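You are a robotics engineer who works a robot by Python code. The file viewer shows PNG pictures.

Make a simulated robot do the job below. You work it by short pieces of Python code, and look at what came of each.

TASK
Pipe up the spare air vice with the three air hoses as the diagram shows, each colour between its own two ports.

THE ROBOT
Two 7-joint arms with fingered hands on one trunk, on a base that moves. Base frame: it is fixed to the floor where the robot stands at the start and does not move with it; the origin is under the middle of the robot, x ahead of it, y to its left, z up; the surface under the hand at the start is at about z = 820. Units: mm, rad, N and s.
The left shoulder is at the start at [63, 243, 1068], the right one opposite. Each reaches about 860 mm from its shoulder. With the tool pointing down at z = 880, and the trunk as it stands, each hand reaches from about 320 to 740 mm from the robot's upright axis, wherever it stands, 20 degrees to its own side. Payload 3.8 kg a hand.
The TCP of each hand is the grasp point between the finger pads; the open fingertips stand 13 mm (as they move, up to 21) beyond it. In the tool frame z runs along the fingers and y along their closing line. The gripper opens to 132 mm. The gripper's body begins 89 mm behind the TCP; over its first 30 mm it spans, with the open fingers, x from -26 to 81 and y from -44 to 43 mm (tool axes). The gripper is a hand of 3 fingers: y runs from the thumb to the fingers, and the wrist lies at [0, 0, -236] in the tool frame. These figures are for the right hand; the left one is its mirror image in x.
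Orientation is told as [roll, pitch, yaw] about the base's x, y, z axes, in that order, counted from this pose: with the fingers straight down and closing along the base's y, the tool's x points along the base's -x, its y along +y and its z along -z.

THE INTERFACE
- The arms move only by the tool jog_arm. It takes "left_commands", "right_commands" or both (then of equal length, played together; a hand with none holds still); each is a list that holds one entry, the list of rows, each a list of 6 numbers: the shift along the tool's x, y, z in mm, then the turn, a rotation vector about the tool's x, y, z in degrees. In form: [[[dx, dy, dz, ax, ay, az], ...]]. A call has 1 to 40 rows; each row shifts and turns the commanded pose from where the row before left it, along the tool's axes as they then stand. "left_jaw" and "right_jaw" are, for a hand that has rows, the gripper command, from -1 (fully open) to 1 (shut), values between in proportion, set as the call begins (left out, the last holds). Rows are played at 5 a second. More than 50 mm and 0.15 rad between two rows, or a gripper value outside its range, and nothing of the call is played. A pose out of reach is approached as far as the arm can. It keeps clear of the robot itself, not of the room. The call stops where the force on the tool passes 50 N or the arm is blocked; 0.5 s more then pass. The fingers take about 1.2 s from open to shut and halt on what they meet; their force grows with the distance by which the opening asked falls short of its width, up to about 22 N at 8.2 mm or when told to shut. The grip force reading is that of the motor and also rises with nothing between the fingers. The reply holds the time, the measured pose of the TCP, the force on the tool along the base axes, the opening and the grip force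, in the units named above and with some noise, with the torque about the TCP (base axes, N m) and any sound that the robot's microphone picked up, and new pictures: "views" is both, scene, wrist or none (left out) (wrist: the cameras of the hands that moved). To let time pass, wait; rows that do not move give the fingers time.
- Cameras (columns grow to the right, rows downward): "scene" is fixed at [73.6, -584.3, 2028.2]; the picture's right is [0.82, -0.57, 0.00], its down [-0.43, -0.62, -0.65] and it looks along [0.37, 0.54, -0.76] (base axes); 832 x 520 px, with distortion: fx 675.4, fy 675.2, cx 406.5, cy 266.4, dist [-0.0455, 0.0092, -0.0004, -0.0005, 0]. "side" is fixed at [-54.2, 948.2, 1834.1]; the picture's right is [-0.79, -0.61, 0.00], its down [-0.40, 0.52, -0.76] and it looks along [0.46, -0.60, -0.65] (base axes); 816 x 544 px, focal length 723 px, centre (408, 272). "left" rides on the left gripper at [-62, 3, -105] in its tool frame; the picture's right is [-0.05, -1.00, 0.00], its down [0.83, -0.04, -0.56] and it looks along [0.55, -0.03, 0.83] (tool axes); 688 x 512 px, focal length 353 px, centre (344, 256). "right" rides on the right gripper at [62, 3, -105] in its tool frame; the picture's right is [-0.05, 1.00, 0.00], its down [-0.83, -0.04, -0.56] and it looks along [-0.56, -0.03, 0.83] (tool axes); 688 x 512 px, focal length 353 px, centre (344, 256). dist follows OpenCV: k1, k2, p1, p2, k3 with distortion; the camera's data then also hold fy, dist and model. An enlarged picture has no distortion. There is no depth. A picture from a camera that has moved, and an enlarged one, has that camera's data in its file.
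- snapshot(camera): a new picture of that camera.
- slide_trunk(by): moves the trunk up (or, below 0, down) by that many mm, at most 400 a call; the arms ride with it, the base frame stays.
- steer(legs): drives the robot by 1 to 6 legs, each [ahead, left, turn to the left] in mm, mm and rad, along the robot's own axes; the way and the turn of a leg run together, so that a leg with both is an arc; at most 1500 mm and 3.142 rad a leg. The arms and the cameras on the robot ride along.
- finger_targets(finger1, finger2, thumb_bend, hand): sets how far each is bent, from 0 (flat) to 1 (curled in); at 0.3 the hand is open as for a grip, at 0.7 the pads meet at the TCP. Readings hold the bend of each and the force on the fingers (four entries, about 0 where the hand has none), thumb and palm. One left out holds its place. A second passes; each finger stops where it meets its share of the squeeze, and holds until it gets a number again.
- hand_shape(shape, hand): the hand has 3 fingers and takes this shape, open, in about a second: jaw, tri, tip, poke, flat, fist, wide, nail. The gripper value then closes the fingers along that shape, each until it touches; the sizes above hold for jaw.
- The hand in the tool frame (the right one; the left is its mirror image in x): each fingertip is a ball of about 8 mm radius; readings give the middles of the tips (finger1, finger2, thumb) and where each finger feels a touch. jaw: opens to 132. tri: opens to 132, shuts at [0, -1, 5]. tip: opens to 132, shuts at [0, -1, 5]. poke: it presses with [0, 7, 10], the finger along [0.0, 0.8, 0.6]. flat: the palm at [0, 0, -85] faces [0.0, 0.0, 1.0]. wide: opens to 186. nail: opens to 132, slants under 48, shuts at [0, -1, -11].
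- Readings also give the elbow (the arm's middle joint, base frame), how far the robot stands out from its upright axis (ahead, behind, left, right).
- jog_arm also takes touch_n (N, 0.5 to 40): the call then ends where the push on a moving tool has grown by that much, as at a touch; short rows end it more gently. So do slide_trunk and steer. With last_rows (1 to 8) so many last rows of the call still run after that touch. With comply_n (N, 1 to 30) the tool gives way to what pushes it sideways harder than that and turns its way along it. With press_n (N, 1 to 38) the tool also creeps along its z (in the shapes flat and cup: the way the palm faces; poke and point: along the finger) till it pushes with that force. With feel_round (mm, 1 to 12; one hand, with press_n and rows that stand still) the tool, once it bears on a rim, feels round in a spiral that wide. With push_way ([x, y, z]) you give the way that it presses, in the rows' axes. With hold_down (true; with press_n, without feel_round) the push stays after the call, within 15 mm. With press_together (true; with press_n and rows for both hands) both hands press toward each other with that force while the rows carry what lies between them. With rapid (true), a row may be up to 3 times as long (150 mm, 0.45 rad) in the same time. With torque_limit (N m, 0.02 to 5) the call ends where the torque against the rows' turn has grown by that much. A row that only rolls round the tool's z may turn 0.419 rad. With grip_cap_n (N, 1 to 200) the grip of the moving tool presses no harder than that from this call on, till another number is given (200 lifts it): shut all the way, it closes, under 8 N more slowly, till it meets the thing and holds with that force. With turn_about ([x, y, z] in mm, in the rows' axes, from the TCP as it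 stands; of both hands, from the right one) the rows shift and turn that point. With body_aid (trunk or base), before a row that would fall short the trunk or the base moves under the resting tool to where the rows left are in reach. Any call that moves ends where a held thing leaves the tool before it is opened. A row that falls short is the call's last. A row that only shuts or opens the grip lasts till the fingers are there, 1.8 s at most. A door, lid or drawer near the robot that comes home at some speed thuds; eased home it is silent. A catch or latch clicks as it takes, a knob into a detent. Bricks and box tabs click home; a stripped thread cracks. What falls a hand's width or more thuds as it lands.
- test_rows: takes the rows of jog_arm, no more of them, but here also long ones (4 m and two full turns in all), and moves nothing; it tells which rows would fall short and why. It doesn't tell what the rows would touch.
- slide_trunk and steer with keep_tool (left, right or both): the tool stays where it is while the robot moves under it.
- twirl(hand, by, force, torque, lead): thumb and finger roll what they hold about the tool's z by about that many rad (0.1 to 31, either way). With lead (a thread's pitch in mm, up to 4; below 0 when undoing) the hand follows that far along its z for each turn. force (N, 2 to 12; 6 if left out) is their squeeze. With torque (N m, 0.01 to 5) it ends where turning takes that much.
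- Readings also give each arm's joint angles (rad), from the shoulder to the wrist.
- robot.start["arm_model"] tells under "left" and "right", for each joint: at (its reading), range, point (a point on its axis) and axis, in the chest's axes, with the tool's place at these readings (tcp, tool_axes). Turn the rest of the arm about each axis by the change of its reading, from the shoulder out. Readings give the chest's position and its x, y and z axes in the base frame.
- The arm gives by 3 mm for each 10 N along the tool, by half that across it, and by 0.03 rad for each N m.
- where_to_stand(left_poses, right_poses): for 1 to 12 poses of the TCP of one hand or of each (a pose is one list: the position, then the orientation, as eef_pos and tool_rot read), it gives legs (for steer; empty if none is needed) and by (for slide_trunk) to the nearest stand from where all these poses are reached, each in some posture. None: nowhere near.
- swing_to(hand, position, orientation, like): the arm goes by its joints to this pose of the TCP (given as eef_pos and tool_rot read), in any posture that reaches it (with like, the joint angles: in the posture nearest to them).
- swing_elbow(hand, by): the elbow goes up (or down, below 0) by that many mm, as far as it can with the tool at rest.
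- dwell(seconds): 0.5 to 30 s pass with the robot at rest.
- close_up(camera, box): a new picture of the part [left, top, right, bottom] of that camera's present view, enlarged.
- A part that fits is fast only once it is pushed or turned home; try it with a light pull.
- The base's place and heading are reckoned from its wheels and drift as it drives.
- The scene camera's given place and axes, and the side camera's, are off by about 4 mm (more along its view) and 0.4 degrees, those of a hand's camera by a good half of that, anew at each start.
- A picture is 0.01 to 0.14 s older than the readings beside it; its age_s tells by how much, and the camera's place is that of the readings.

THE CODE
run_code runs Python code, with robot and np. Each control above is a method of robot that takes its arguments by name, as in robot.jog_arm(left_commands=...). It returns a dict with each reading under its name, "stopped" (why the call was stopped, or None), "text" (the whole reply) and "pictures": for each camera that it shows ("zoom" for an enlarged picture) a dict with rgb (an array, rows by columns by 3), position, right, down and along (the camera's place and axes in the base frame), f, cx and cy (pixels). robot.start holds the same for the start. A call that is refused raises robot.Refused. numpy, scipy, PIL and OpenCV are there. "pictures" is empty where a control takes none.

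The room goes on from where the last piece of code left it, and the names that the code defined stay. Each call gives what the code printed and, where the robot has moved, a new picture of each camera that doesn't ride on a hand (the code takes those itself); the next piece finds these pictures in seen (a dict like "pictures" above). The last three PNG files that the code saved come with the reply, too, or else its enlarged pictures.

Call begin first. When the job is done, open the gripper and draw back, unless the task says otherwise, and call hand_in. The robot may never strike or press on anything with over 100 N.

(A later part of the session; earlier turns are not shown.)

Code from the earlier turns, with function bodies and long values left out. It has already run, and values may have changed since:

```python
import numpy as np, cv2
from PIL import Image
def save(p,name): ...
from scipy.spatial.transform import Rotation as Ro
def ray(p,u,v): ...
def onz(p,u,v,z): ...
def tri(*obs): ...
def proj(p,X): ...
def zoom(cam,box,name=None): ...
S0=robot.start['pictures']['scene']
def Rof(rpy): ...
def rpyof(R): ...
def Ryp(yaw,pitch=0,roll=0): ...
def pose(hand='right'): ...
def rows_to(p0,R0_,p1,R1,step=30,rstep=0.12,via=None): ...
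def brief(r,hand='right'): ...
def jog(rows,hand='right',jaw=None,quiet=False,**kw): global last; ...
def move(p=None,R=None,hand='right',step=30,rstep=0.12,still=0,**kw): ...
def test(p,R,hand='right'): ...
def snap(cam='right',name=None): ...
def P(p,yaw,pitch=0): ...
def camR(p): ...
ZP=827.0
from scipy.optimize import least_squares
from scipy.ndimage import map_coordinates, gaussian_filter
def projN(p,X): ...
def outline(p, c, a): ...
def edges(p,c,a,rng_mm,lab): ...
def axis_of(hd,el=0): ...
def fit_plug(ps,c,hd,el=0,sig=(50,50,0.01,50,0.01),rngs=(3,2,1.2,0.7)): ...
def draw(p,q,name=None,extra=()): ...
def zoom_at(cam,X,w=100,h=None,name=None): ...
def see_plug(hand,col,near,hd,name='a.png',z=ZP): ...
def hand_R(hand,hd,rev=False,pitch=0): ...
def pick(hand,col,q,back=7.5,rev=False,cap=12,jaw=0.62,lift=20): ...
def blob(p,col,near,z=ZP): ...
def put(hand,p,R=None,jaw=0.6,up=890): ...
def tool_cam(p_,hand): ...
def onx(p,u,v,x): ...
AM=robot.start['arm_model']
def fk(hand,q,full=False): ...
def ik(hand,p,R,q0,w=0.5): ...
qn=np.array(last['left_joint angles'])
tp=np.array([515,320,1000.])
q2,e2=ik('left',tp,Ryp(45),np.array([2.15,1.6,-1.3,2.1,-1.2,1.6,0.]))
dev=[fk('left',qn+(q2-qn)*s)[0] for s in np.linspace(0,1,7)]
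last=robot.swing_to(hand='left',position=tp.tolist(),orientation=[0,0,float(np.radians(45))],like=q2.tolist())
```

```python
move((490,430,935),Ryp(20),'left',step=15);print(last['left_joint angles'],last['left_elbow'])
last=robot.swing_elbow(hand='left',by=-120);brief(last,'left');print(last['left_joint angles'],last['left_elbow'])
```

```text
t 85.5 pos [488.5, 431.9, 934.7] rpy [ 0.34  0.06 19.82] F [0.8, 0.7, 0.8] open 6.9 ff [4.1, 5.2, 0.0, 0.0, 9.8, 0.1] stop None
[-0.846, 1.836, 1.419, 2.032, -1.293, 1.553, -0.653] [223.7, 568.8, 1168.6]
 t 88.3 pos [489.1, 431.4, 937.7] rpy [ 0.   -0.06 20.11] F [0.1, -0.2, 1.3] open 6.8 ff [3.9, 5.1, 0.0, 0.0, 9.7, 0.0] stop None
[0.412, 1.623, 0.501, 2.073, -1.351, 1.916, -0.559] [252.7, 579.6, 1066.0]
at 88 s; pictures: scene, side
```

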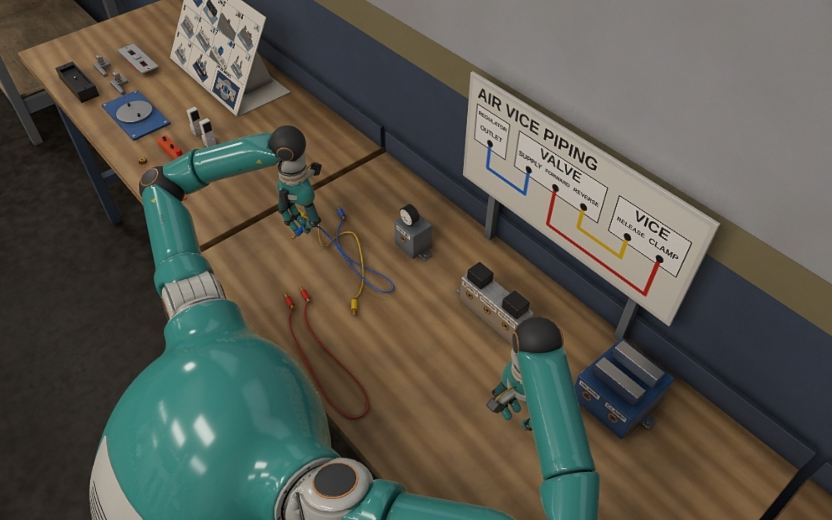

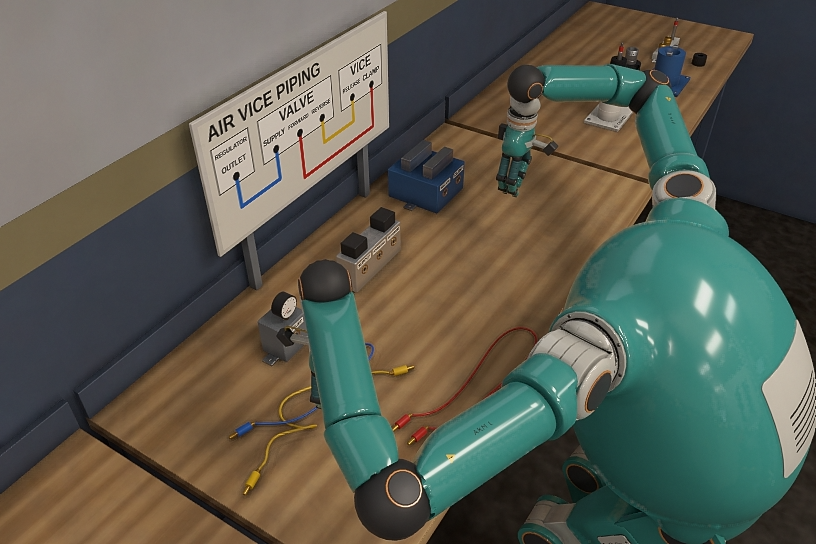

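```python
for tp,yaw in [((510,380,935),35),((530,320,935),55)]:
    move(tp,Ryp(yaw),'left',step=15,quiet=True);print(last['left_joint angles'],last['left_elbow'])
    if last['left_joint angles'][1]>1.55:
        last=robot.swing_elbow(hand='left',by=-40);print(' e',last['left_joint angles'],last['left_elbow'])
```

```text
[0.354, 2.063, 0.229, 2.091, -1.14, 1.415, -0.291] [261.0, 543.8, 1203.1]
 e [-0.309, 1.963, 0.977, 2.053, -1.22, 1.543, -0.251] [265.8, 552.0, 1166.4]
[-0.337, 2.187, 0.948, 2.025, -1.134, 1.388, 0.209] [309.4, 516.5, 1216.2]
 e [-0.904, 2.147, 1.566, 2.012, -1.255, 1.52, 0.26] [315.5, 530.3, 1174.9]
at 96 s; pictures: scene, side
```

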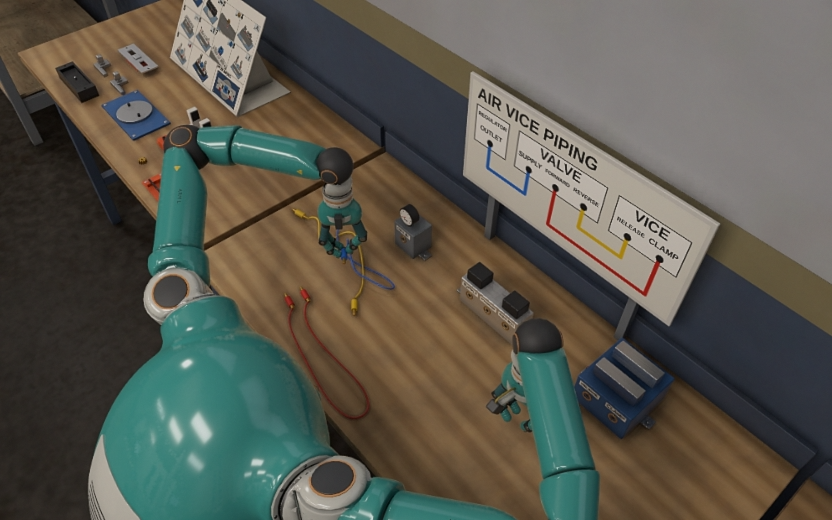

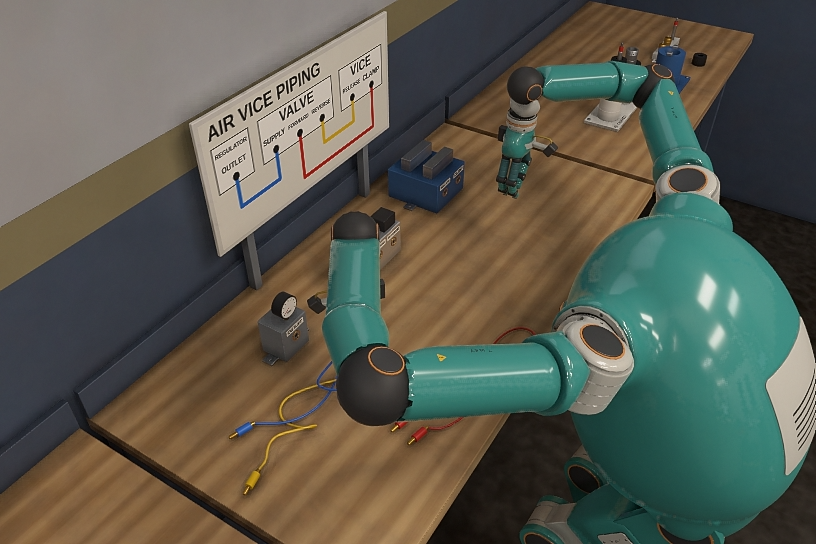

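```python
move((490,430,935),Ryp(30),'left',step=15,quiet=True);print(last['left_joint angles'],last['left_elbow'])
last=robot.swing_elbow(hand='left',by=-120);print(last['left_joint angles'],last['left_elbow'])
qn=np.array(last['left_joint angles'])
def swing(hand,tp,yaw,q0):
    global last
    tp=np.array(tp,float);qn=np.array(last[hand+'_joint angles'])
    q2,e2=ik(hand,tp,Ryp(yaw),np.array(q0,float))
    print('plan',q2,round(e2,1),np.array([fk(hand,qn+(q2-qn)*s)[0] for s in (0.25,0.5,0.75)]).round().tolist())
    try:
        y=(yaw+180)%360-180
        last=robot.swing_to(hand=hand,position=tp.tolist(),orientation=[0,0,float(np.radians(y))],like=q2.tolist());brief(last,hand);print(last[hand+'_joint angles']);return True
    except robot.Refused as e: print('refused',e);return False
if swing('left',(520,320,950),55,[1.4,1.45,-0.5,2.1,-1.3,1.8,0.2]): pass
```

```text
[-0.789, 1.833, 1.407, 2.021, -1.276, 1.585, -0.478] [225.2, 567.3, 1155.5]
[0.546, 1.506, 0.379, 2.082, -1.433, 2.002, -0.367] [262.7, 577.0, 1041.2]
plan [ 1.39  1.57 -0.5   2.16 -1.3   1.83  0.4 ] 0.0 [[505.0, 395.0, 935.0], [514.0, 365.0, 939.0], [519.0, 340.0, 944.0]]
 t 102.3 pos [519.2, 320.1, 950.3] rpy [-0.11  0.06 54.95] F [0.3, 0.6, 0.2] open 6.7 ff [3.6, 5.0, 0.1, 0.1, 9.1, 0.1] stop None
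[1.375, 1.56, -0.469, 2.157, -1.302, 1.841, 0.403]
at 102 s; pictures: scene, side
```

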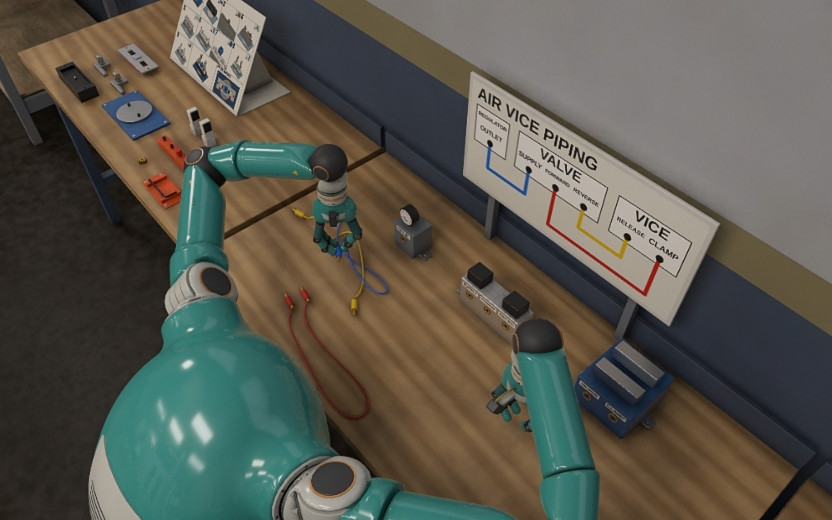

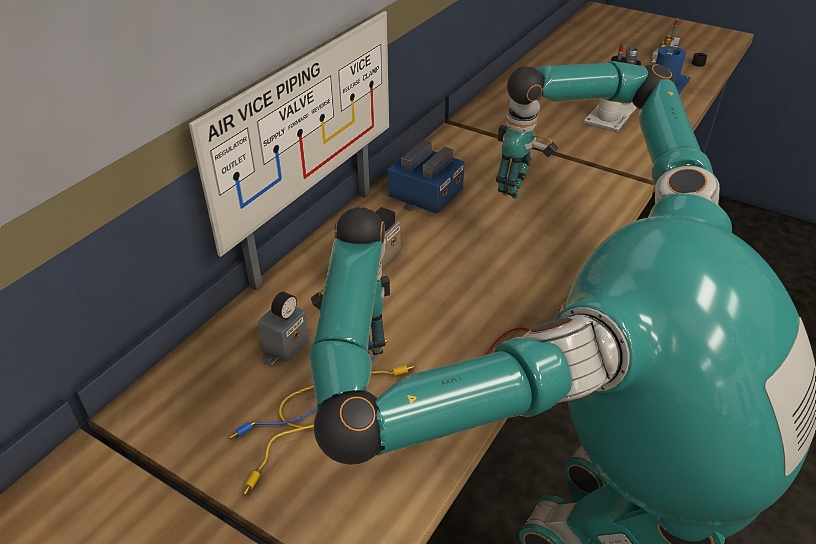

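```python
move((555,240,1050),Ryp(90),'left',step=18,quiet=True);print(last['left_joint angles'])
move((610,150,1030),Ryp(140),'left',step=18,quiet=True);print(last['left_joint angles'])
move((635,88,895),Ryp(185.3),'left',step=15,still=3)
print(last['left_joint angles'],last['left_elbow'])
C1=snap('left','a.png')
zoom('scene',[260,180,540,400],'b.png')
```

```text
[1.817, 1.281, -0.827, 1.937, -1.265, 1.934, 1.155]
[2.007, 1.019, -1.049, 1.698, -1.346, 1.852, 2.059]
 t 109.4 pos [634.7, 87.8, 895.9] rpy [  -0.11    0.17 -174.58] F [-0.12, -0.01, -0.2] open 6.7 ff [3.5, 5.1, 0.0, 0.0, 9.1, 0.0] stop None
[1.93, 0.834, -1.26, 1.635, -1.508, 1.602, 2.89] [504.5, 354.7, 1122.3]
at 109 s; pictures: scene, side, a.png, b.png
```

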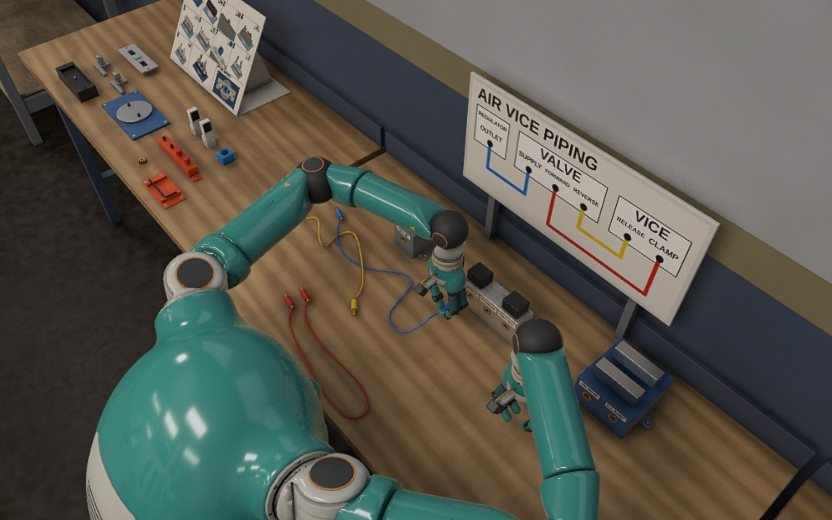

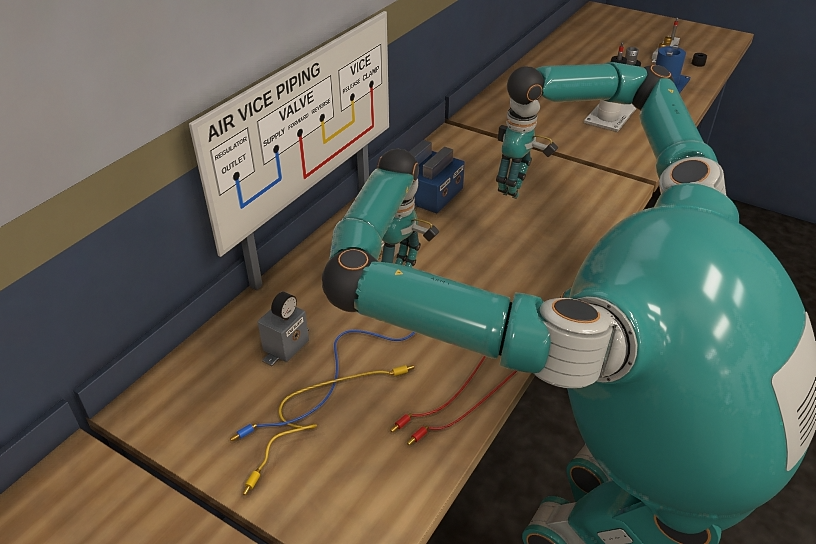

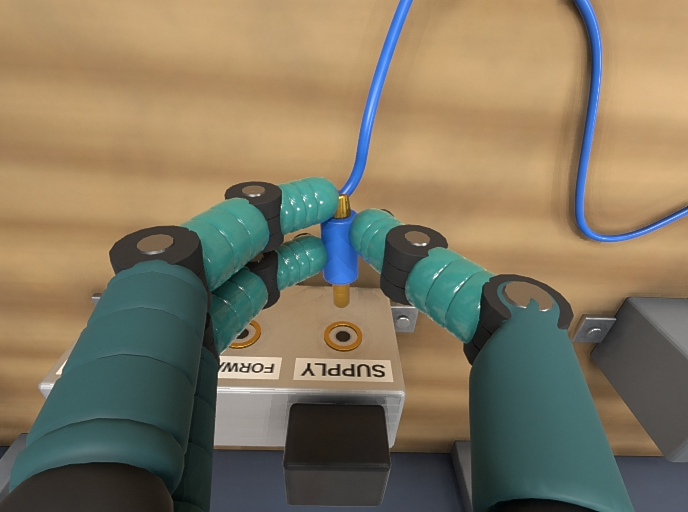

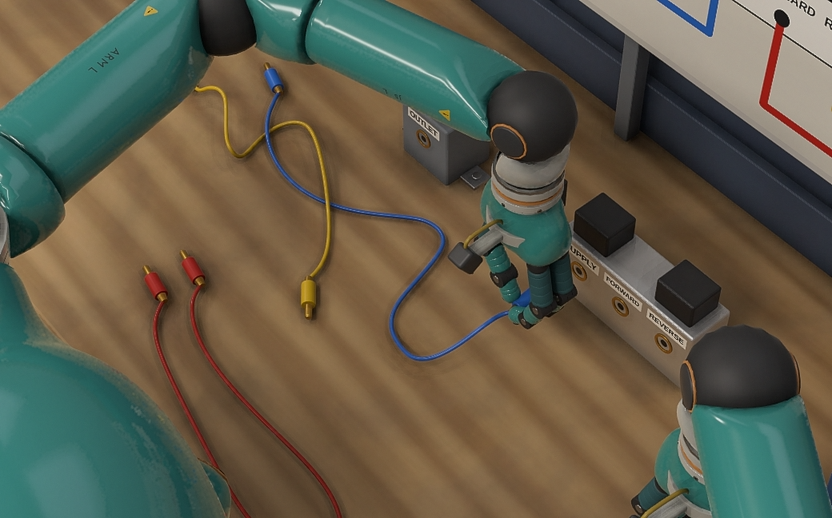

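```python
C1z=zoom('left',[280,270,430,382],'a.png')
Hz=zoom('left',[240,170,450,330]);Ht=tool_cam(Hz,'left')
qt=fit_plug(Ht,np.array([8.5,0.3,7.5]),0,0,sig=(5,5,0.01,10,0.01));draw(Ht,qt,'b.png');print('in hand',qt)
c=proj(S0,pose('left')[0]+[20,0,-7]);Sz=zoom('scene',[c[0]-55,c[1]-40,c[0]+65,c[1]+35],'c.png')
```

```text
in hand [ 7.27  0.72  7.5  -3.36 -0.  ]
at 109 s; pictures: a.png, b.png, c.png
```

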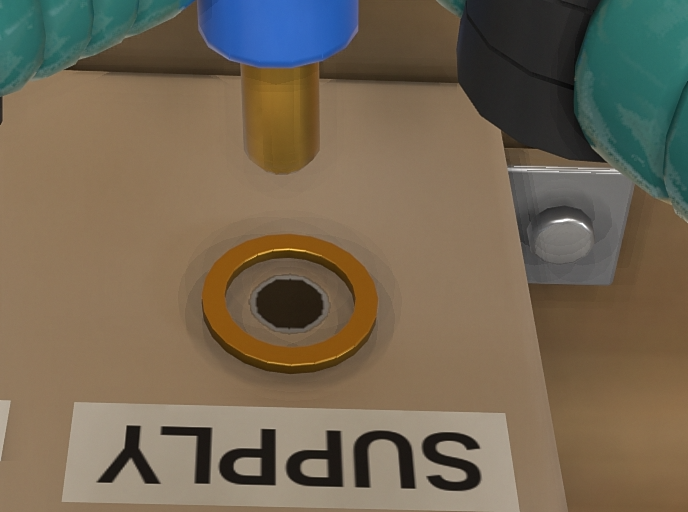

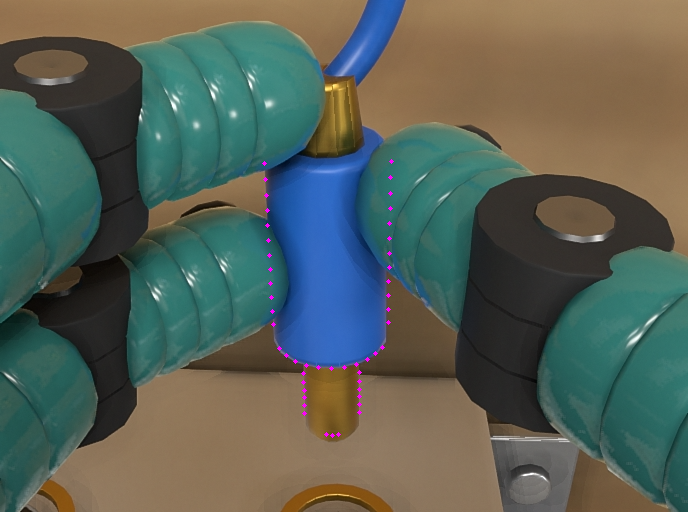

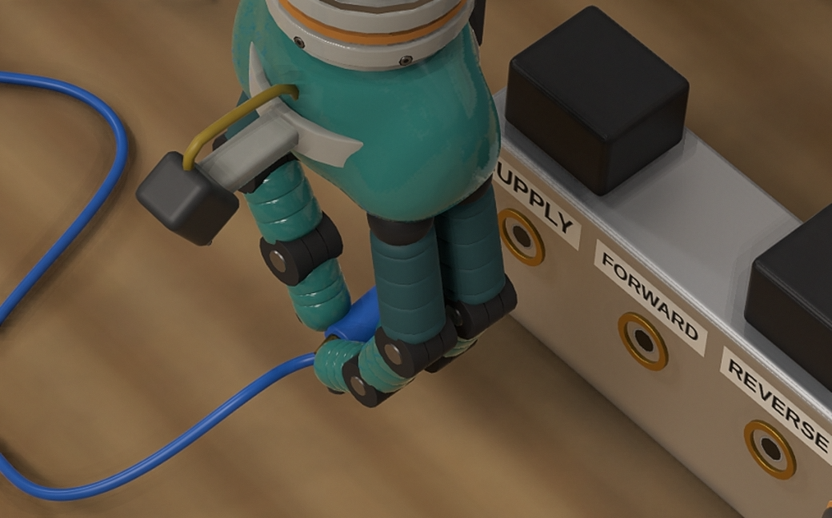

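```python
test((625,-75,875),Ryp(75,-35),'right')
move((600,-120,930),Ryp(75,-35),'right',jaw=0.6,quiet=True)
move((625,-75,875),Ryp(75,-35),'right',step=15,still=2)
jog([[0]*6]*3,'left',jaw=1.0,grip_cap_n=18)
E1=snap('right','a.png')
c=proj(E1,pose('left')[0]+[45,4,-15]);E1z=zoom('right',[c[0]-90,c[1]-70,c[0]+90,c[1]+65],'b.png')
Hz=zoom('left',[240,170,450,330],'c.png')
```

```text
every row is in reach
right fingertips at the last pose, as now bent (base frame): [[608.0, -78.0, 864.0], [613.0, -59.0, 878.0], [642.0, -78.0, 872.0]]
 t 113.5 pos [626.0, -74.7, 875.3] rpy [  0.29 -34.95  75.29] F [0.39, 0.23, 0.28] open 24.7 ff [0.1, 0.0, 0.0, 0.1, 0.1, 0.1] stop None
 t 114.4 pos [634.6, 87.8, 895.9] rpy [  -0.11    0.17 -174.58] F [-0.14, -0.11, -0.01] open 6.6 ff [6.1, 7.0, 0.0, 0.1, 11.5, 0.0] stop None
at 114 s; pictures: scene, side, a.png, b.png, c.png
```

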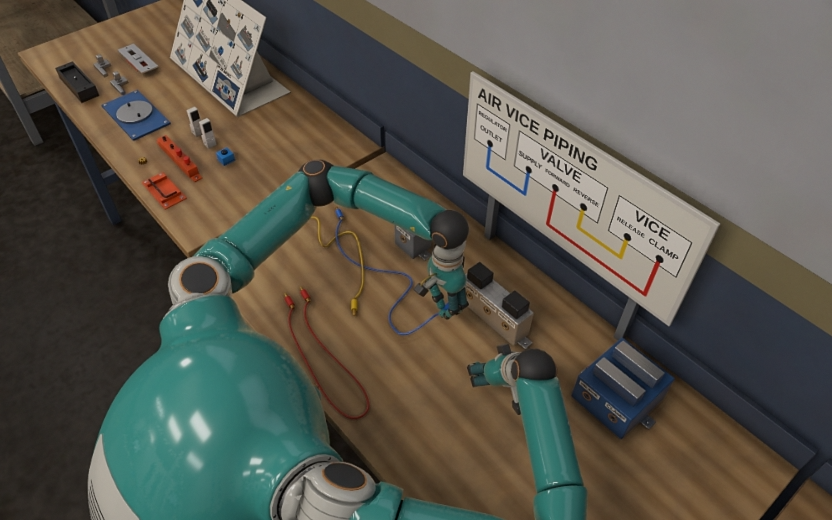

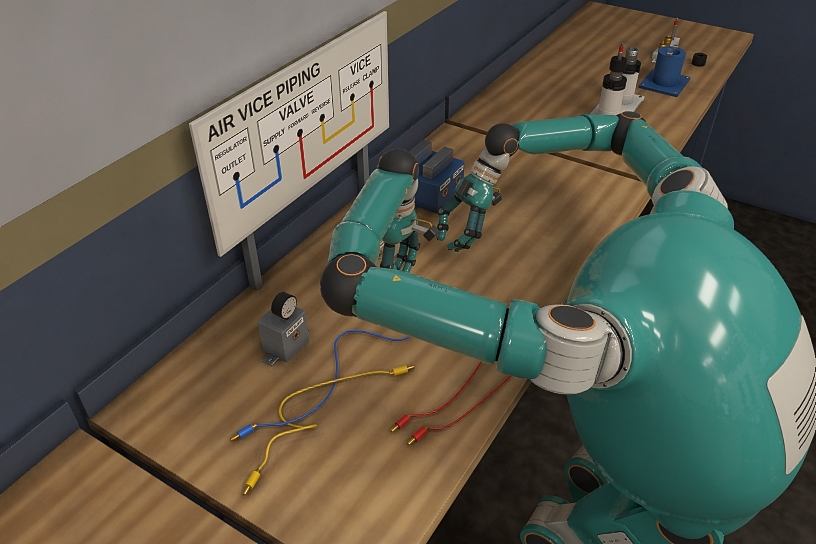

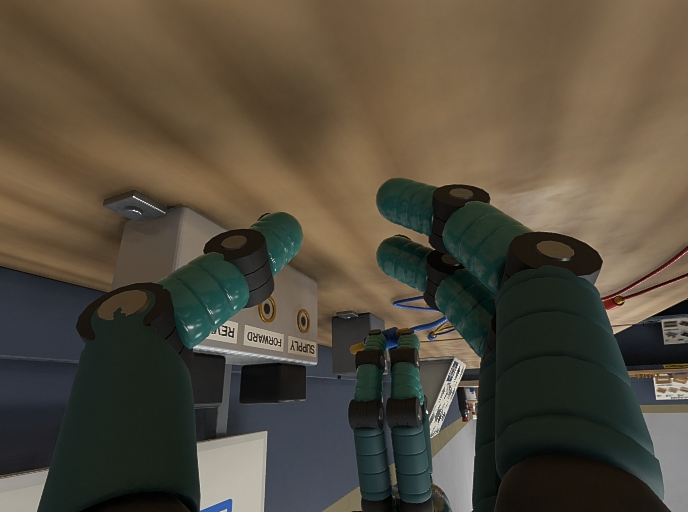

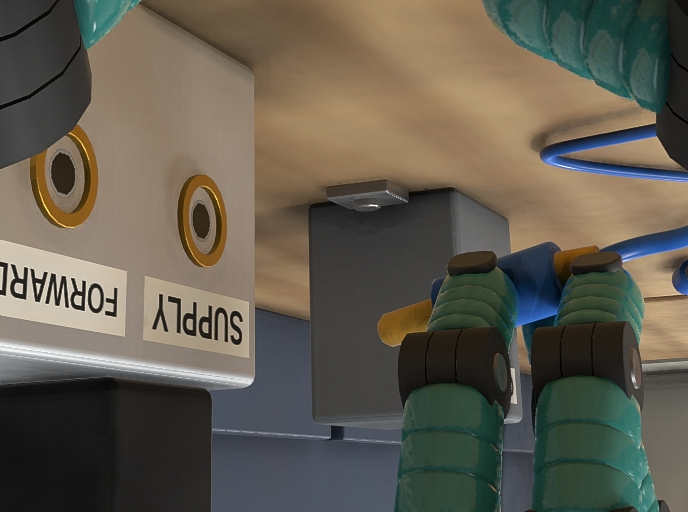

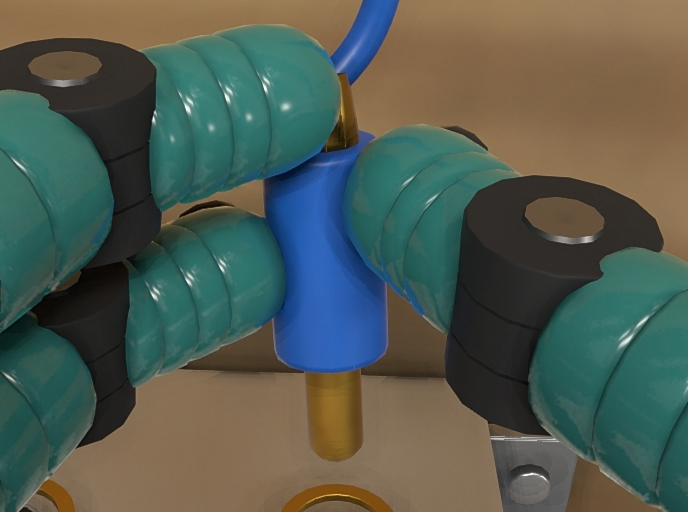

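```python
move((640,80,850),Ryp(175),'left',step=10,quiet=True,grip_cap_n=10)
jog([[0,0,1.5,0,0,0]]*10,'left',touch_n=2)
jog([[0]*6]*2,'left',jaw=0.6)
p=pose('left')[0];move((p[0],p[1],862),None,'left',step=12,quiet=True)
last=robot.hand_shape(shape='nail',hand='left');print(last['left_fingertips'])
jog([[0]*6]*3,'left',jaw=0.6);print(last['left_fingertips'])
q=see_plug('left','b',pose('left')[0]+[8,0,0],-5)
E1=snap('right')
c=proj(E1,pose('left')[0]+[10,0,-10]);E1z=zoom('right',[c[0]-70,c[1]-55,c[0]+70,c[1]+50],'b.png')
```

```text
t 118.1 pos [638.8, 80.0, 839.9] rpy [ -0.23  -0.23 175.1 ] F [0.8, 0.4, 1.1] open 6.2 ff [1.2, 2.2, 0.1, 0.1, 3.4, 0.0] stop stopped in row 9 (left hand): the force on the tool changed by as much as was asked; the commanded pose now lies on the row's line, as far along as the tool got
   > stopped in row 9 (left hand): the force on the tool changed by as much as was asked; the commanded pose now lies on the row's line, as far along as the tool got
 t 119.5 pos [638.8, 80.0, 839.7] rpy [ -0.23  -0.23 175.1 ] F [-0.03, 0.01, 0.19] open 26.1 ff [0.0, 0.0, 0.0, 0.1, 0.0, 0.0] stop None
[[-12.6, 72.6, 6.0], [11.2, 73.6, 6.2], [0.3, -72.7, 5.0]]
 t 123.8 pos [640.9, 77.9, 862.1] rpy [ -0.23  -0.23 175.1 ] F [-0.15, 0.01, -0.18] open 27.8 ff [0.0, 0.1, 0.1, 0.0, 0.0, 0.1] stop None
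[[-11.7, 21.8, -10.6], [12.4, 21.4, -10.4], [-0.1, -23.0, -11.7]]
plug [650.22  75.4  827.     7.24   0.  ] blob [652.1   75.65 827.  ]
at 124 s; pictures: scene, side, a.png, b.png
```

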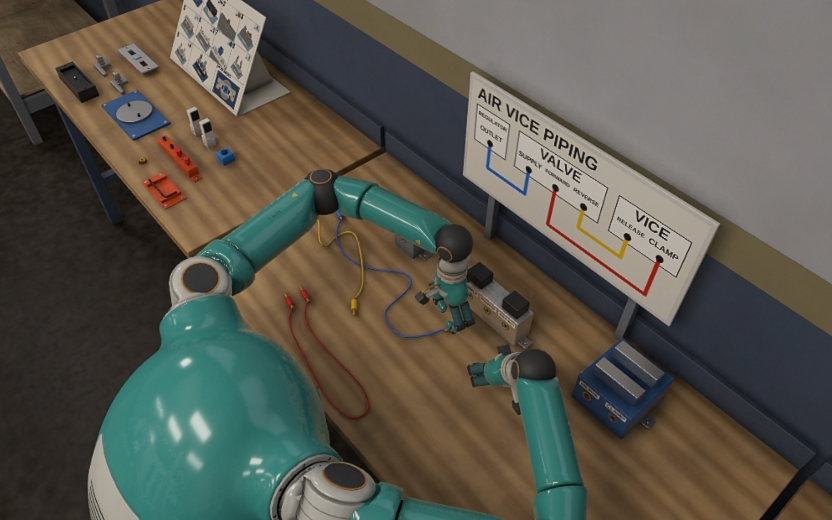

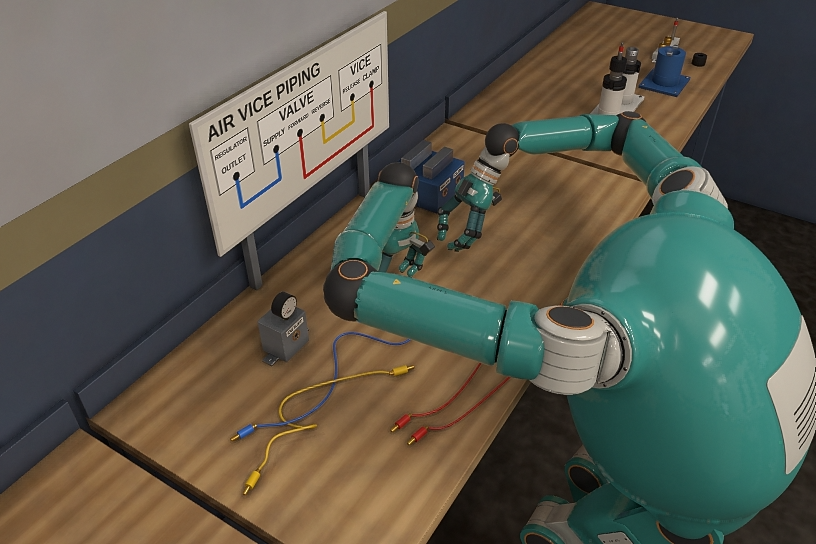

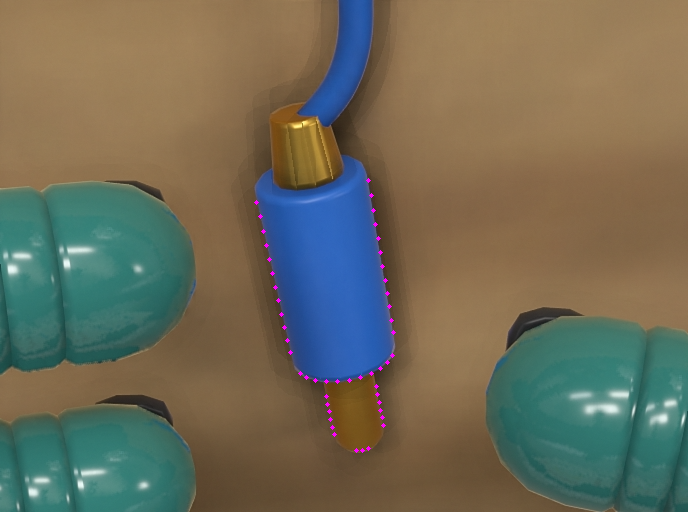

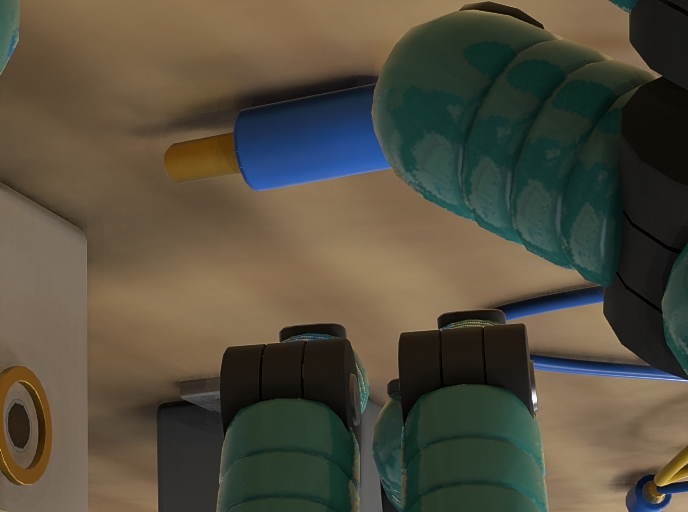

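```python
a=axis_of(q[3]);g=q[:3]-7.5*a
move((g[0],g[1],835),Ryp(184),'left',step=12,jaw=0.64,still=2)
q=see_plug('left','b',q[:3],q[3]);a=axis_of(q[3]);g=q[:3]-7.5*a
move((g[0],g[1],826),Ryp(q[3]+180),'left',step=5,quiet=True)
jog([[0,0,1.5,0,0,0]]*8,'left',touch_n=3);print(last['left_fingertips'],last.get('left_touch'),last['left_joint angles'])
zoom('left',[220,180,470,366],'b.png')
```

```text
t 124.9 pos [641.0, 76.6, 833.3] rpy [   0.06    0.06 -176.18] F [0.03, -0.3, -0.14] open 23.7 ff [0.0, 0.1, 0.0, 0.0, 0.0, 0.1] stop None
plug [651.3   76.19 827.     7.26   0.  ] blob [653.65  76.49 827.  ]
 t 128.0 pos [643.4, 75.3, 816.8] rpy [  -0.06    0.06 -172.98] F [-0.7, 0.0, 0.1] open 23.7 ff [0.0, 0.4, 0.0, 0.0, 0.2, 0.1] stop stopped in row 8 (left hand): the force on the tool changed by as much as was asked; the commanded pose now lies on the row's line, as far along as the tool got
   > stopped in row 8 (left hand): the force on the tool changed by as much as was asked; the commanded pose now lies on the row's line, as far along as the tool got
[[-11.8, 20.0, -11.2], [12.3, 19.9, -10.9], [-0.1, -20.8, -12.2]] [None, [10.5, 17.6, -3.6], None] [1.862, 0.77, -1.295, 1.587, -1.613, 1.524, 2.915]
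at 128 s; pictures: scene, side, a.png, b.png
```

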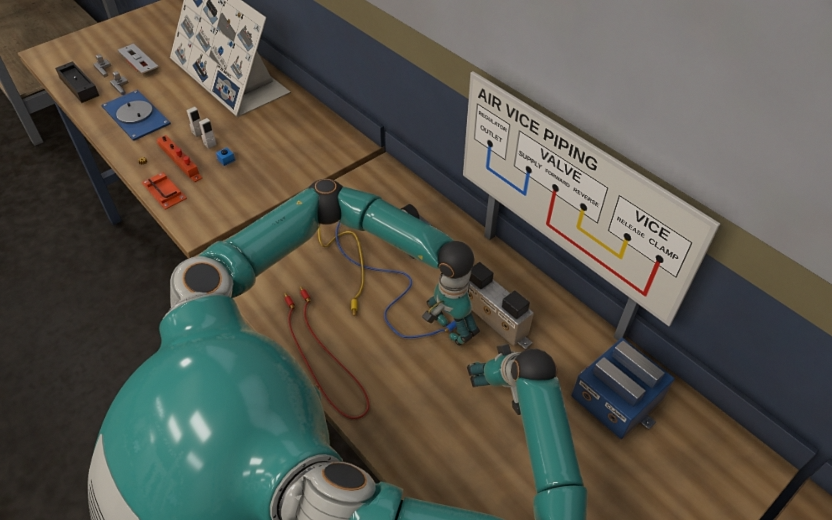

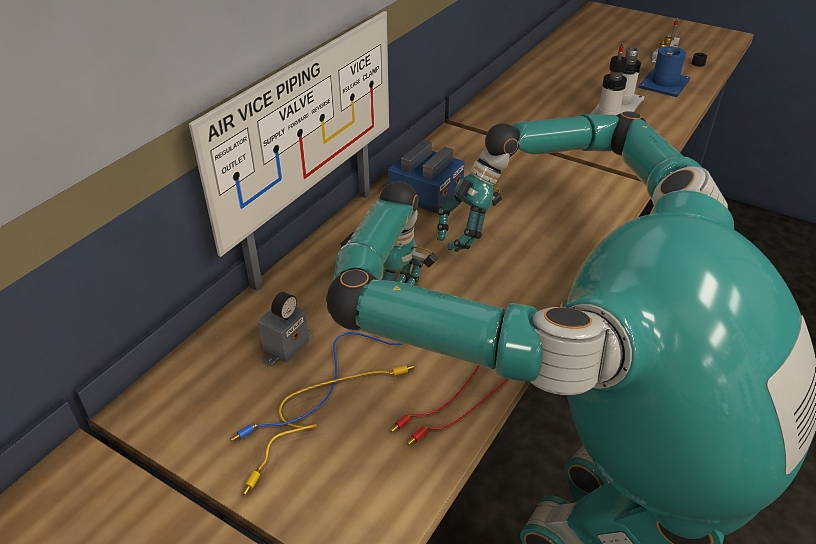

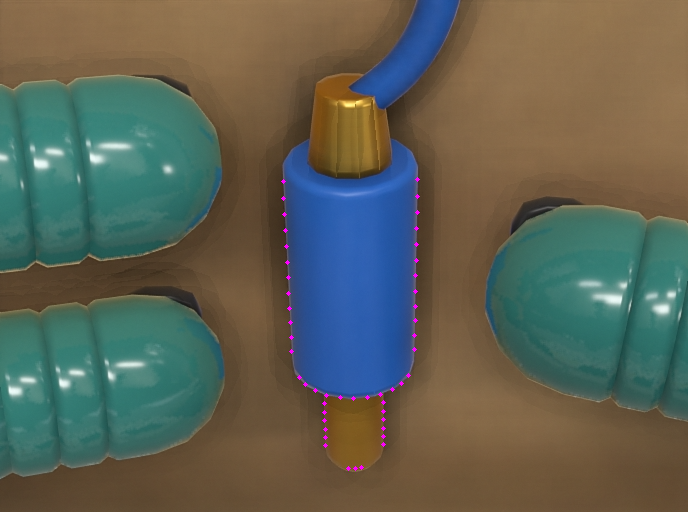

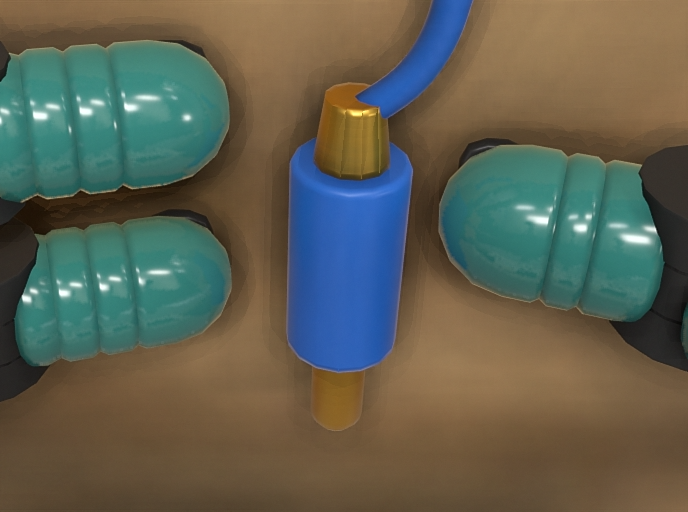

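```python
jog([[0]*6]*3,'left',jaw=1.0,grip_cap_n=10,press_n=3);print(last['left_fingertips'],last.get('left_touch'))
zg=pose('left')[0][2]
jog([[0,0,-8,0,0,0]]*5+[[0]*6]*2,'left');print(last['left_fingertips'],last.get('left_touch'))
def views(tag):
    H=zoom('left',[220,180,470,366])
    E=snap('right');c=proj(E,pose('left')[0]+[25,0,8]);Ez=zoom('right',[c[0]-70,c[1]-52,c[0]+70,c[1]+52])
    Image.fromarray(np.hstack([H['rgb'],Ez['rgb'][::-1,::-1]]).astype(np.uint8)).save(tag);return H,Ez
views('a.png')
jog([[0]*6]*3,'left',jaw=1.0,grip_cap_n=20);last=robot.dwell(seconds=8);brief(last,'left');print(last['left_fingertips'],last.get('left_touch'))
H,Ez=views('b.png')
```

```text
t 129.5 pos [644.5, 74.4, 815.5] rpy [   0.06    0.06 -172.98] F [0.06, -0.4, 3.09] open 9.5 ff [3.0, 6.3, 0.1, 0.1, 6.7, 0.1] stop None
[[-11.1, 10.3, -12.4], [12.2, 12.0, -11.4], [0.8, -14.1, -13.1]] [[-11.5, 4.9, -9.6], [11.0, 7.6, -8.1], [1.4, -7.2, -11.8]]
 t 131.0 pos [643.0, 74.0, 855.8] rpy [  -0.06    0.06 -172.98] F [0.07, -0.56, 0.25] open 8.8 ff [2.8, 4.7, 0.0, 0.0, 7.7, 0.1] stop None
[[-11.1, 10.3, -12.4], [11.8, 11.3, -11.6], [0.8, -14.1, -13.1]] [[-11.6, 4.6, -10.3], [11.0, 5.0, -11.1], [1.3, -7.5, -12.0]]
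 t 131.8 pos [643.3, 74.5, 855.5] rpy [  -0.06    0.06 -172.98] F [-0.13, 0.32, -0.36] open 7.8 ff [6.7, 9.2, 0.1, 0.0, 16.5, 0.0] stop None
 t 139.8 pos [643.3, 74.4, 855.5] rpy [  -0.06    0.06 -172.98] F [-0.04, 0.04, -0.21] open 7.8 ff [6.7, 9.2, 0.0, 0.1, 16.6, 0.1] stop None
[[-11.9, 10.0, -11.8], [11.8, 11.3, -11.6], [-0.1, -12.5, -12.9]] [[-11.0, 4.8, -11.5], [10.9, 5.4, -10.2], [0.3, -6.5, -11.6]]
at 140 s; pictures: scene, side, a.png, b.png
```

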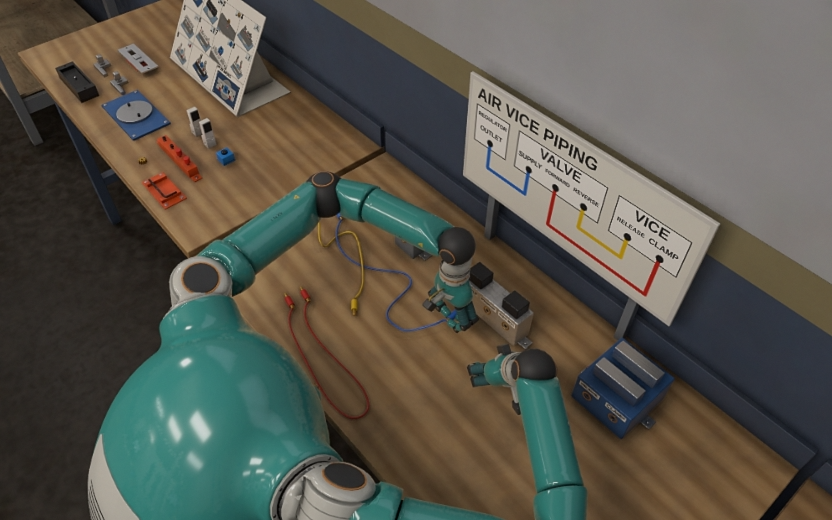

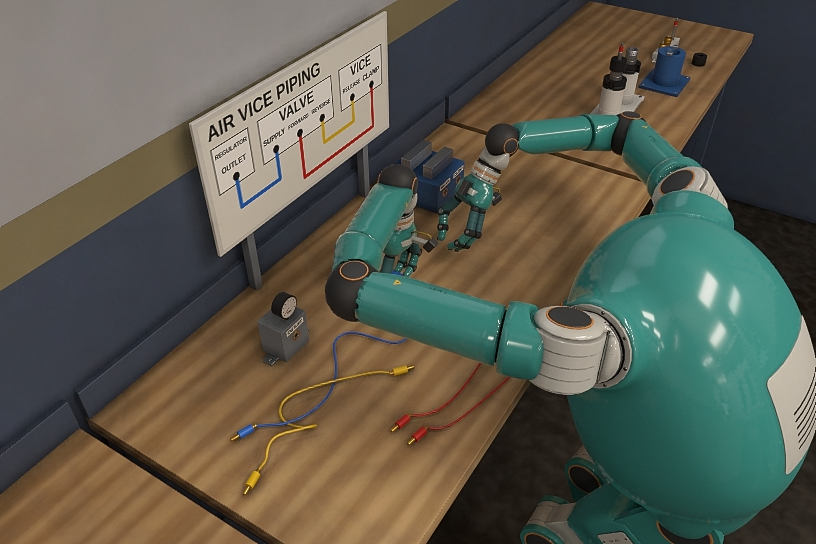

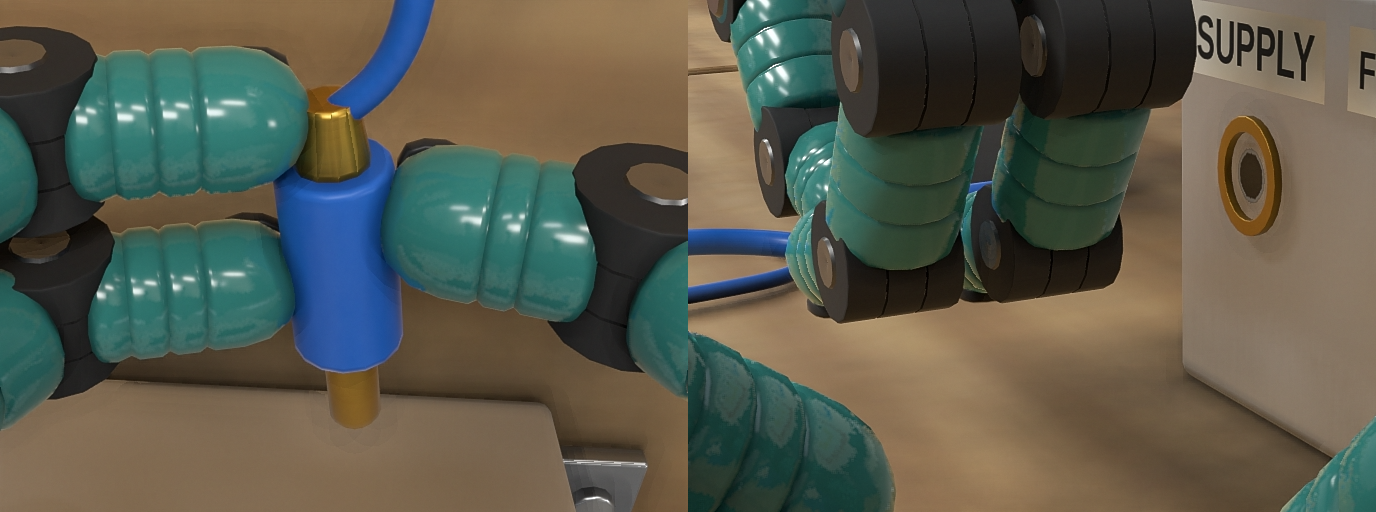

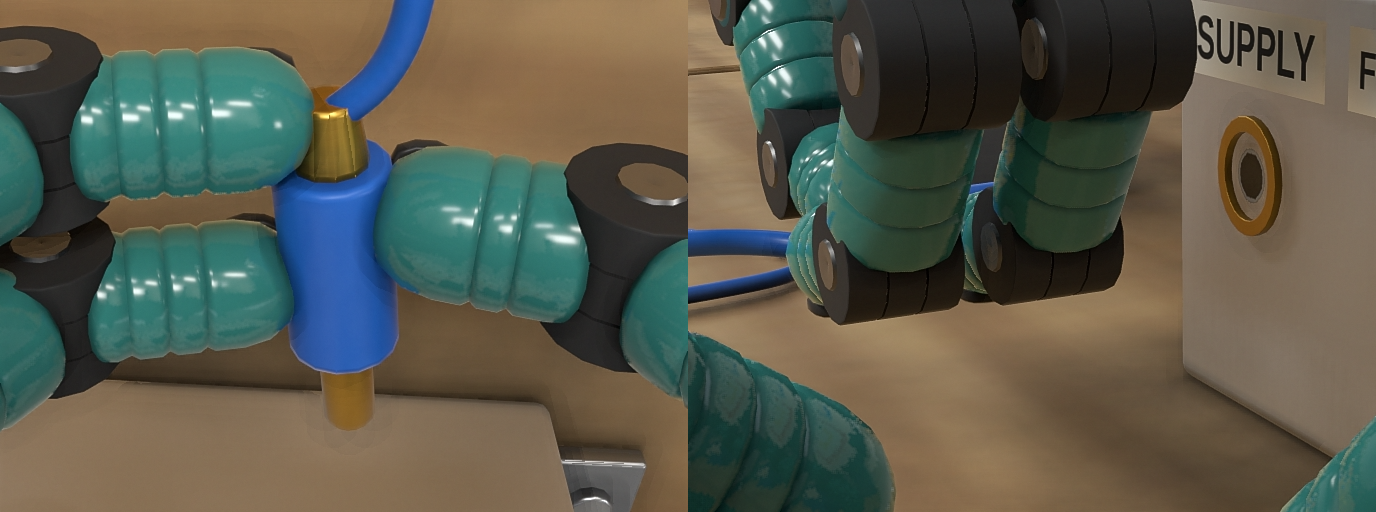

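```python
Ht=tool_cam(H,'left');ZT=zg-ZP
qt=fit_plug(Ht,np.array([7.5,-0.5,ZT]),-3,0,sig=(5,5,0.01,10,0.01));draw(Ht,qt,'a.png');print('in hand',qt)
e1,e2=onz(H,105,381,820),onz(H,545,404,820);d=e2-e1;print(e1,e2,np.degrees(np.arctan2(-d[0],d[1])))
f1,f2=onz(C1z,75,70,820),onz(C1z,455,83,820);d=f2-f1;print(f1,f2,np.degrees(np.arctan2(-d[0],d[1])))
def onplane(p,u,v,X,n):
    o,d=ray(p,u,v);return o+d*((X-o)@n)/(d@n)
nv=axis_of(5.3)
h=onplane(C1z,290,303,f1,nv);print('hole',h)
for off in (0,1,2):
    X=f1-off*nv;pts=[onplane(C1z,*uv,X,nv) for uv in [(203,297),(377,302),(290,234),(289,365)]]
    print(off,np.linalg.norm(pts[0]-pts[1]),np.linalg.norm(pts[2]-pts[3]),np.mean(pts,0))
print('hole d',np.linalg.norm(onplane(C1z,256,303,f1,nv)-onplane(C1z,324,305,f1,nv)),'ring in',np.linalg.norm(onplane(C1z,225,298,f1,nv)-onplane(C1z,355,302,f1,nv)))
print('tri',tri((C1z,290,303),(Ez,688-1-(1252-688),512-1-175)))
```

```text
in hand [  6.05  -0.29 -11.5   -5.98   0.  ]
[721.97  41.89 820.  ] [713.19 128.01 820.  ] 5.818816597665429
[718.45  69.29 820.  ] [713.13 123.11 820.  ] 5.645289395424665
hole [715.63  99.6  862.92]
0 21.009753788209867 21.30094280174338 [715.64  99.58 862.12]
1 20.86442000515959 21.15359473516811 [714.65  99.44 863.07]
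2 20.71908622210933 21.006246668592844 [713.65  99.29 864.02]
hole d 8.185101254476777 ring in 15.691126342361217
tri (array([714.91,  99.07, 865.92]), [1.68, 1.68])
at 140 s; pictures: a.png
```

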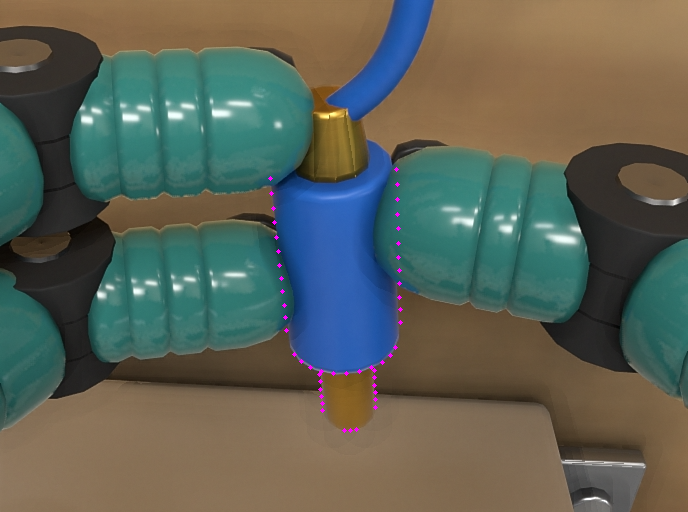

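```python
def tool_for(hand,qt,tipw,hd):
    # tool pose that puts the plug tip at tipw with its axis level at heading hd
    at=axis_of(qt[3],qt[4]);R=hand_R(hand,hd);w=R@at
    R=Ro.align_vectors([axis_of(hd)],[w])[0].as_matrix()@R
    return np.array(tipw)-R@(qt[:3]+28*at),R
def tip_now(hand,qt):
    p,R=pose(hand);return p+R@(qt[:3]+28*axis_of(qt[3],qt[4]))
def goto(hand,p,R,tol=0.4,**kw):
    move(p,R,hand,still=2,quiet=True,**kw)
    for i in range(3):
        p0,R0_=pose(hand)
        if np.linalg.norm(p0-p)<tol: break
        jog([list(map(float,0.7*R0_.T@(p-p0)))+[0,0,0]]+[[0]*6]*2,hand,quiet=True)
    brief(last,hand)
def find_hole(p,X):
    g=cv2.cvtColor(np.asarray(p['rgb']).astype(np.uint8),cv2.COLOR_RGB2HSV)[...,2].astype(float);u=projN(p,X)
    sc=p['f']/((X-p['position'])@p['along']);yy,xx=np.mgrid[:g.shape[0],:g.shape[1]]
    w=np.hypot(xx-u[0],yy-u[1])<10*sc;gs=gaussian_filter(g,1.0);gb=gaussian_filter(g,0.8*sc)
    j=np.unravel_index(np.argmin(np.where(w,gb,999)),g.shape);lo=gb[j];hi=np.median(gs[w])
    n,l,st,ce=cv2.connectedComponentsWithStats(((gs<lo+0.4*(hi-lo))&w).astype(np.uint8));k=l[j]
    return ce[k],st[k,2]/sc,st[k,3]/sc
def see_port(hand,X,qt,hd,name='a.png'):
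    Hh=zoom(hand,[240,190,450,380]);Ht=tool_cam(Hh,hand)
    q2=fit_plug(Ht,qt[:3],qt[3],qt[4],sig=(5,5,0.01,10,0.01),rngs=(1.5,1,0.7))
    Pz=zoom_at(hand,X,55);u,wd,ht=find_hole(Pz,X)
    n=axis_of(hd);a=onplane(Pz,*u,X,n);b=onz(Pz,*u,X[2])
    print('in hand',q2,'hole px',u,'size',round(wd,1),round(ht,1),'on plane',a,'on z',b,'tip',tip_now(hand,q2))
    im=draw(Pz,None,None,[a]);Image.fromarray(np.hstack([draw(Ht,q2),im])).save(name)
    return q2,a,b,Pz
PS=np.array([715,99.5,865.]);HV=5.6
p,R=tool_for('left',qt,PS-9*axis_of(HV),HV);goto('left',p,R,step=10)
qt,ha,hb,Pz=see_port('left',PS,qt,HV)
Ez=zoom_at('right',PS,50);Image.fromarray(Ez['rgb'][::-1,::-1].astype(np.uint8)).save('b.png')
```

```text
t 143.2 pos [670.8, 94.3, 853.5] rpy [  0.46   0.11 179.79] F [0.0, 0.34, -0.6] open 7.8 ff [6.7, 9.0, 0.0, 0.0, 16.6, 0.0] stop None
in hand [  6.72   0.39 -11.5   -6.48  -0.  ] hole px [343.34 252.27] size 8.1 6.1 on plane [715.01  99.37 864.35] on z [714.28  99.32 865.  ] tip [705.33  97.04 865.05]
at 143 s; pictures: scene, side, a.png, b.png
```

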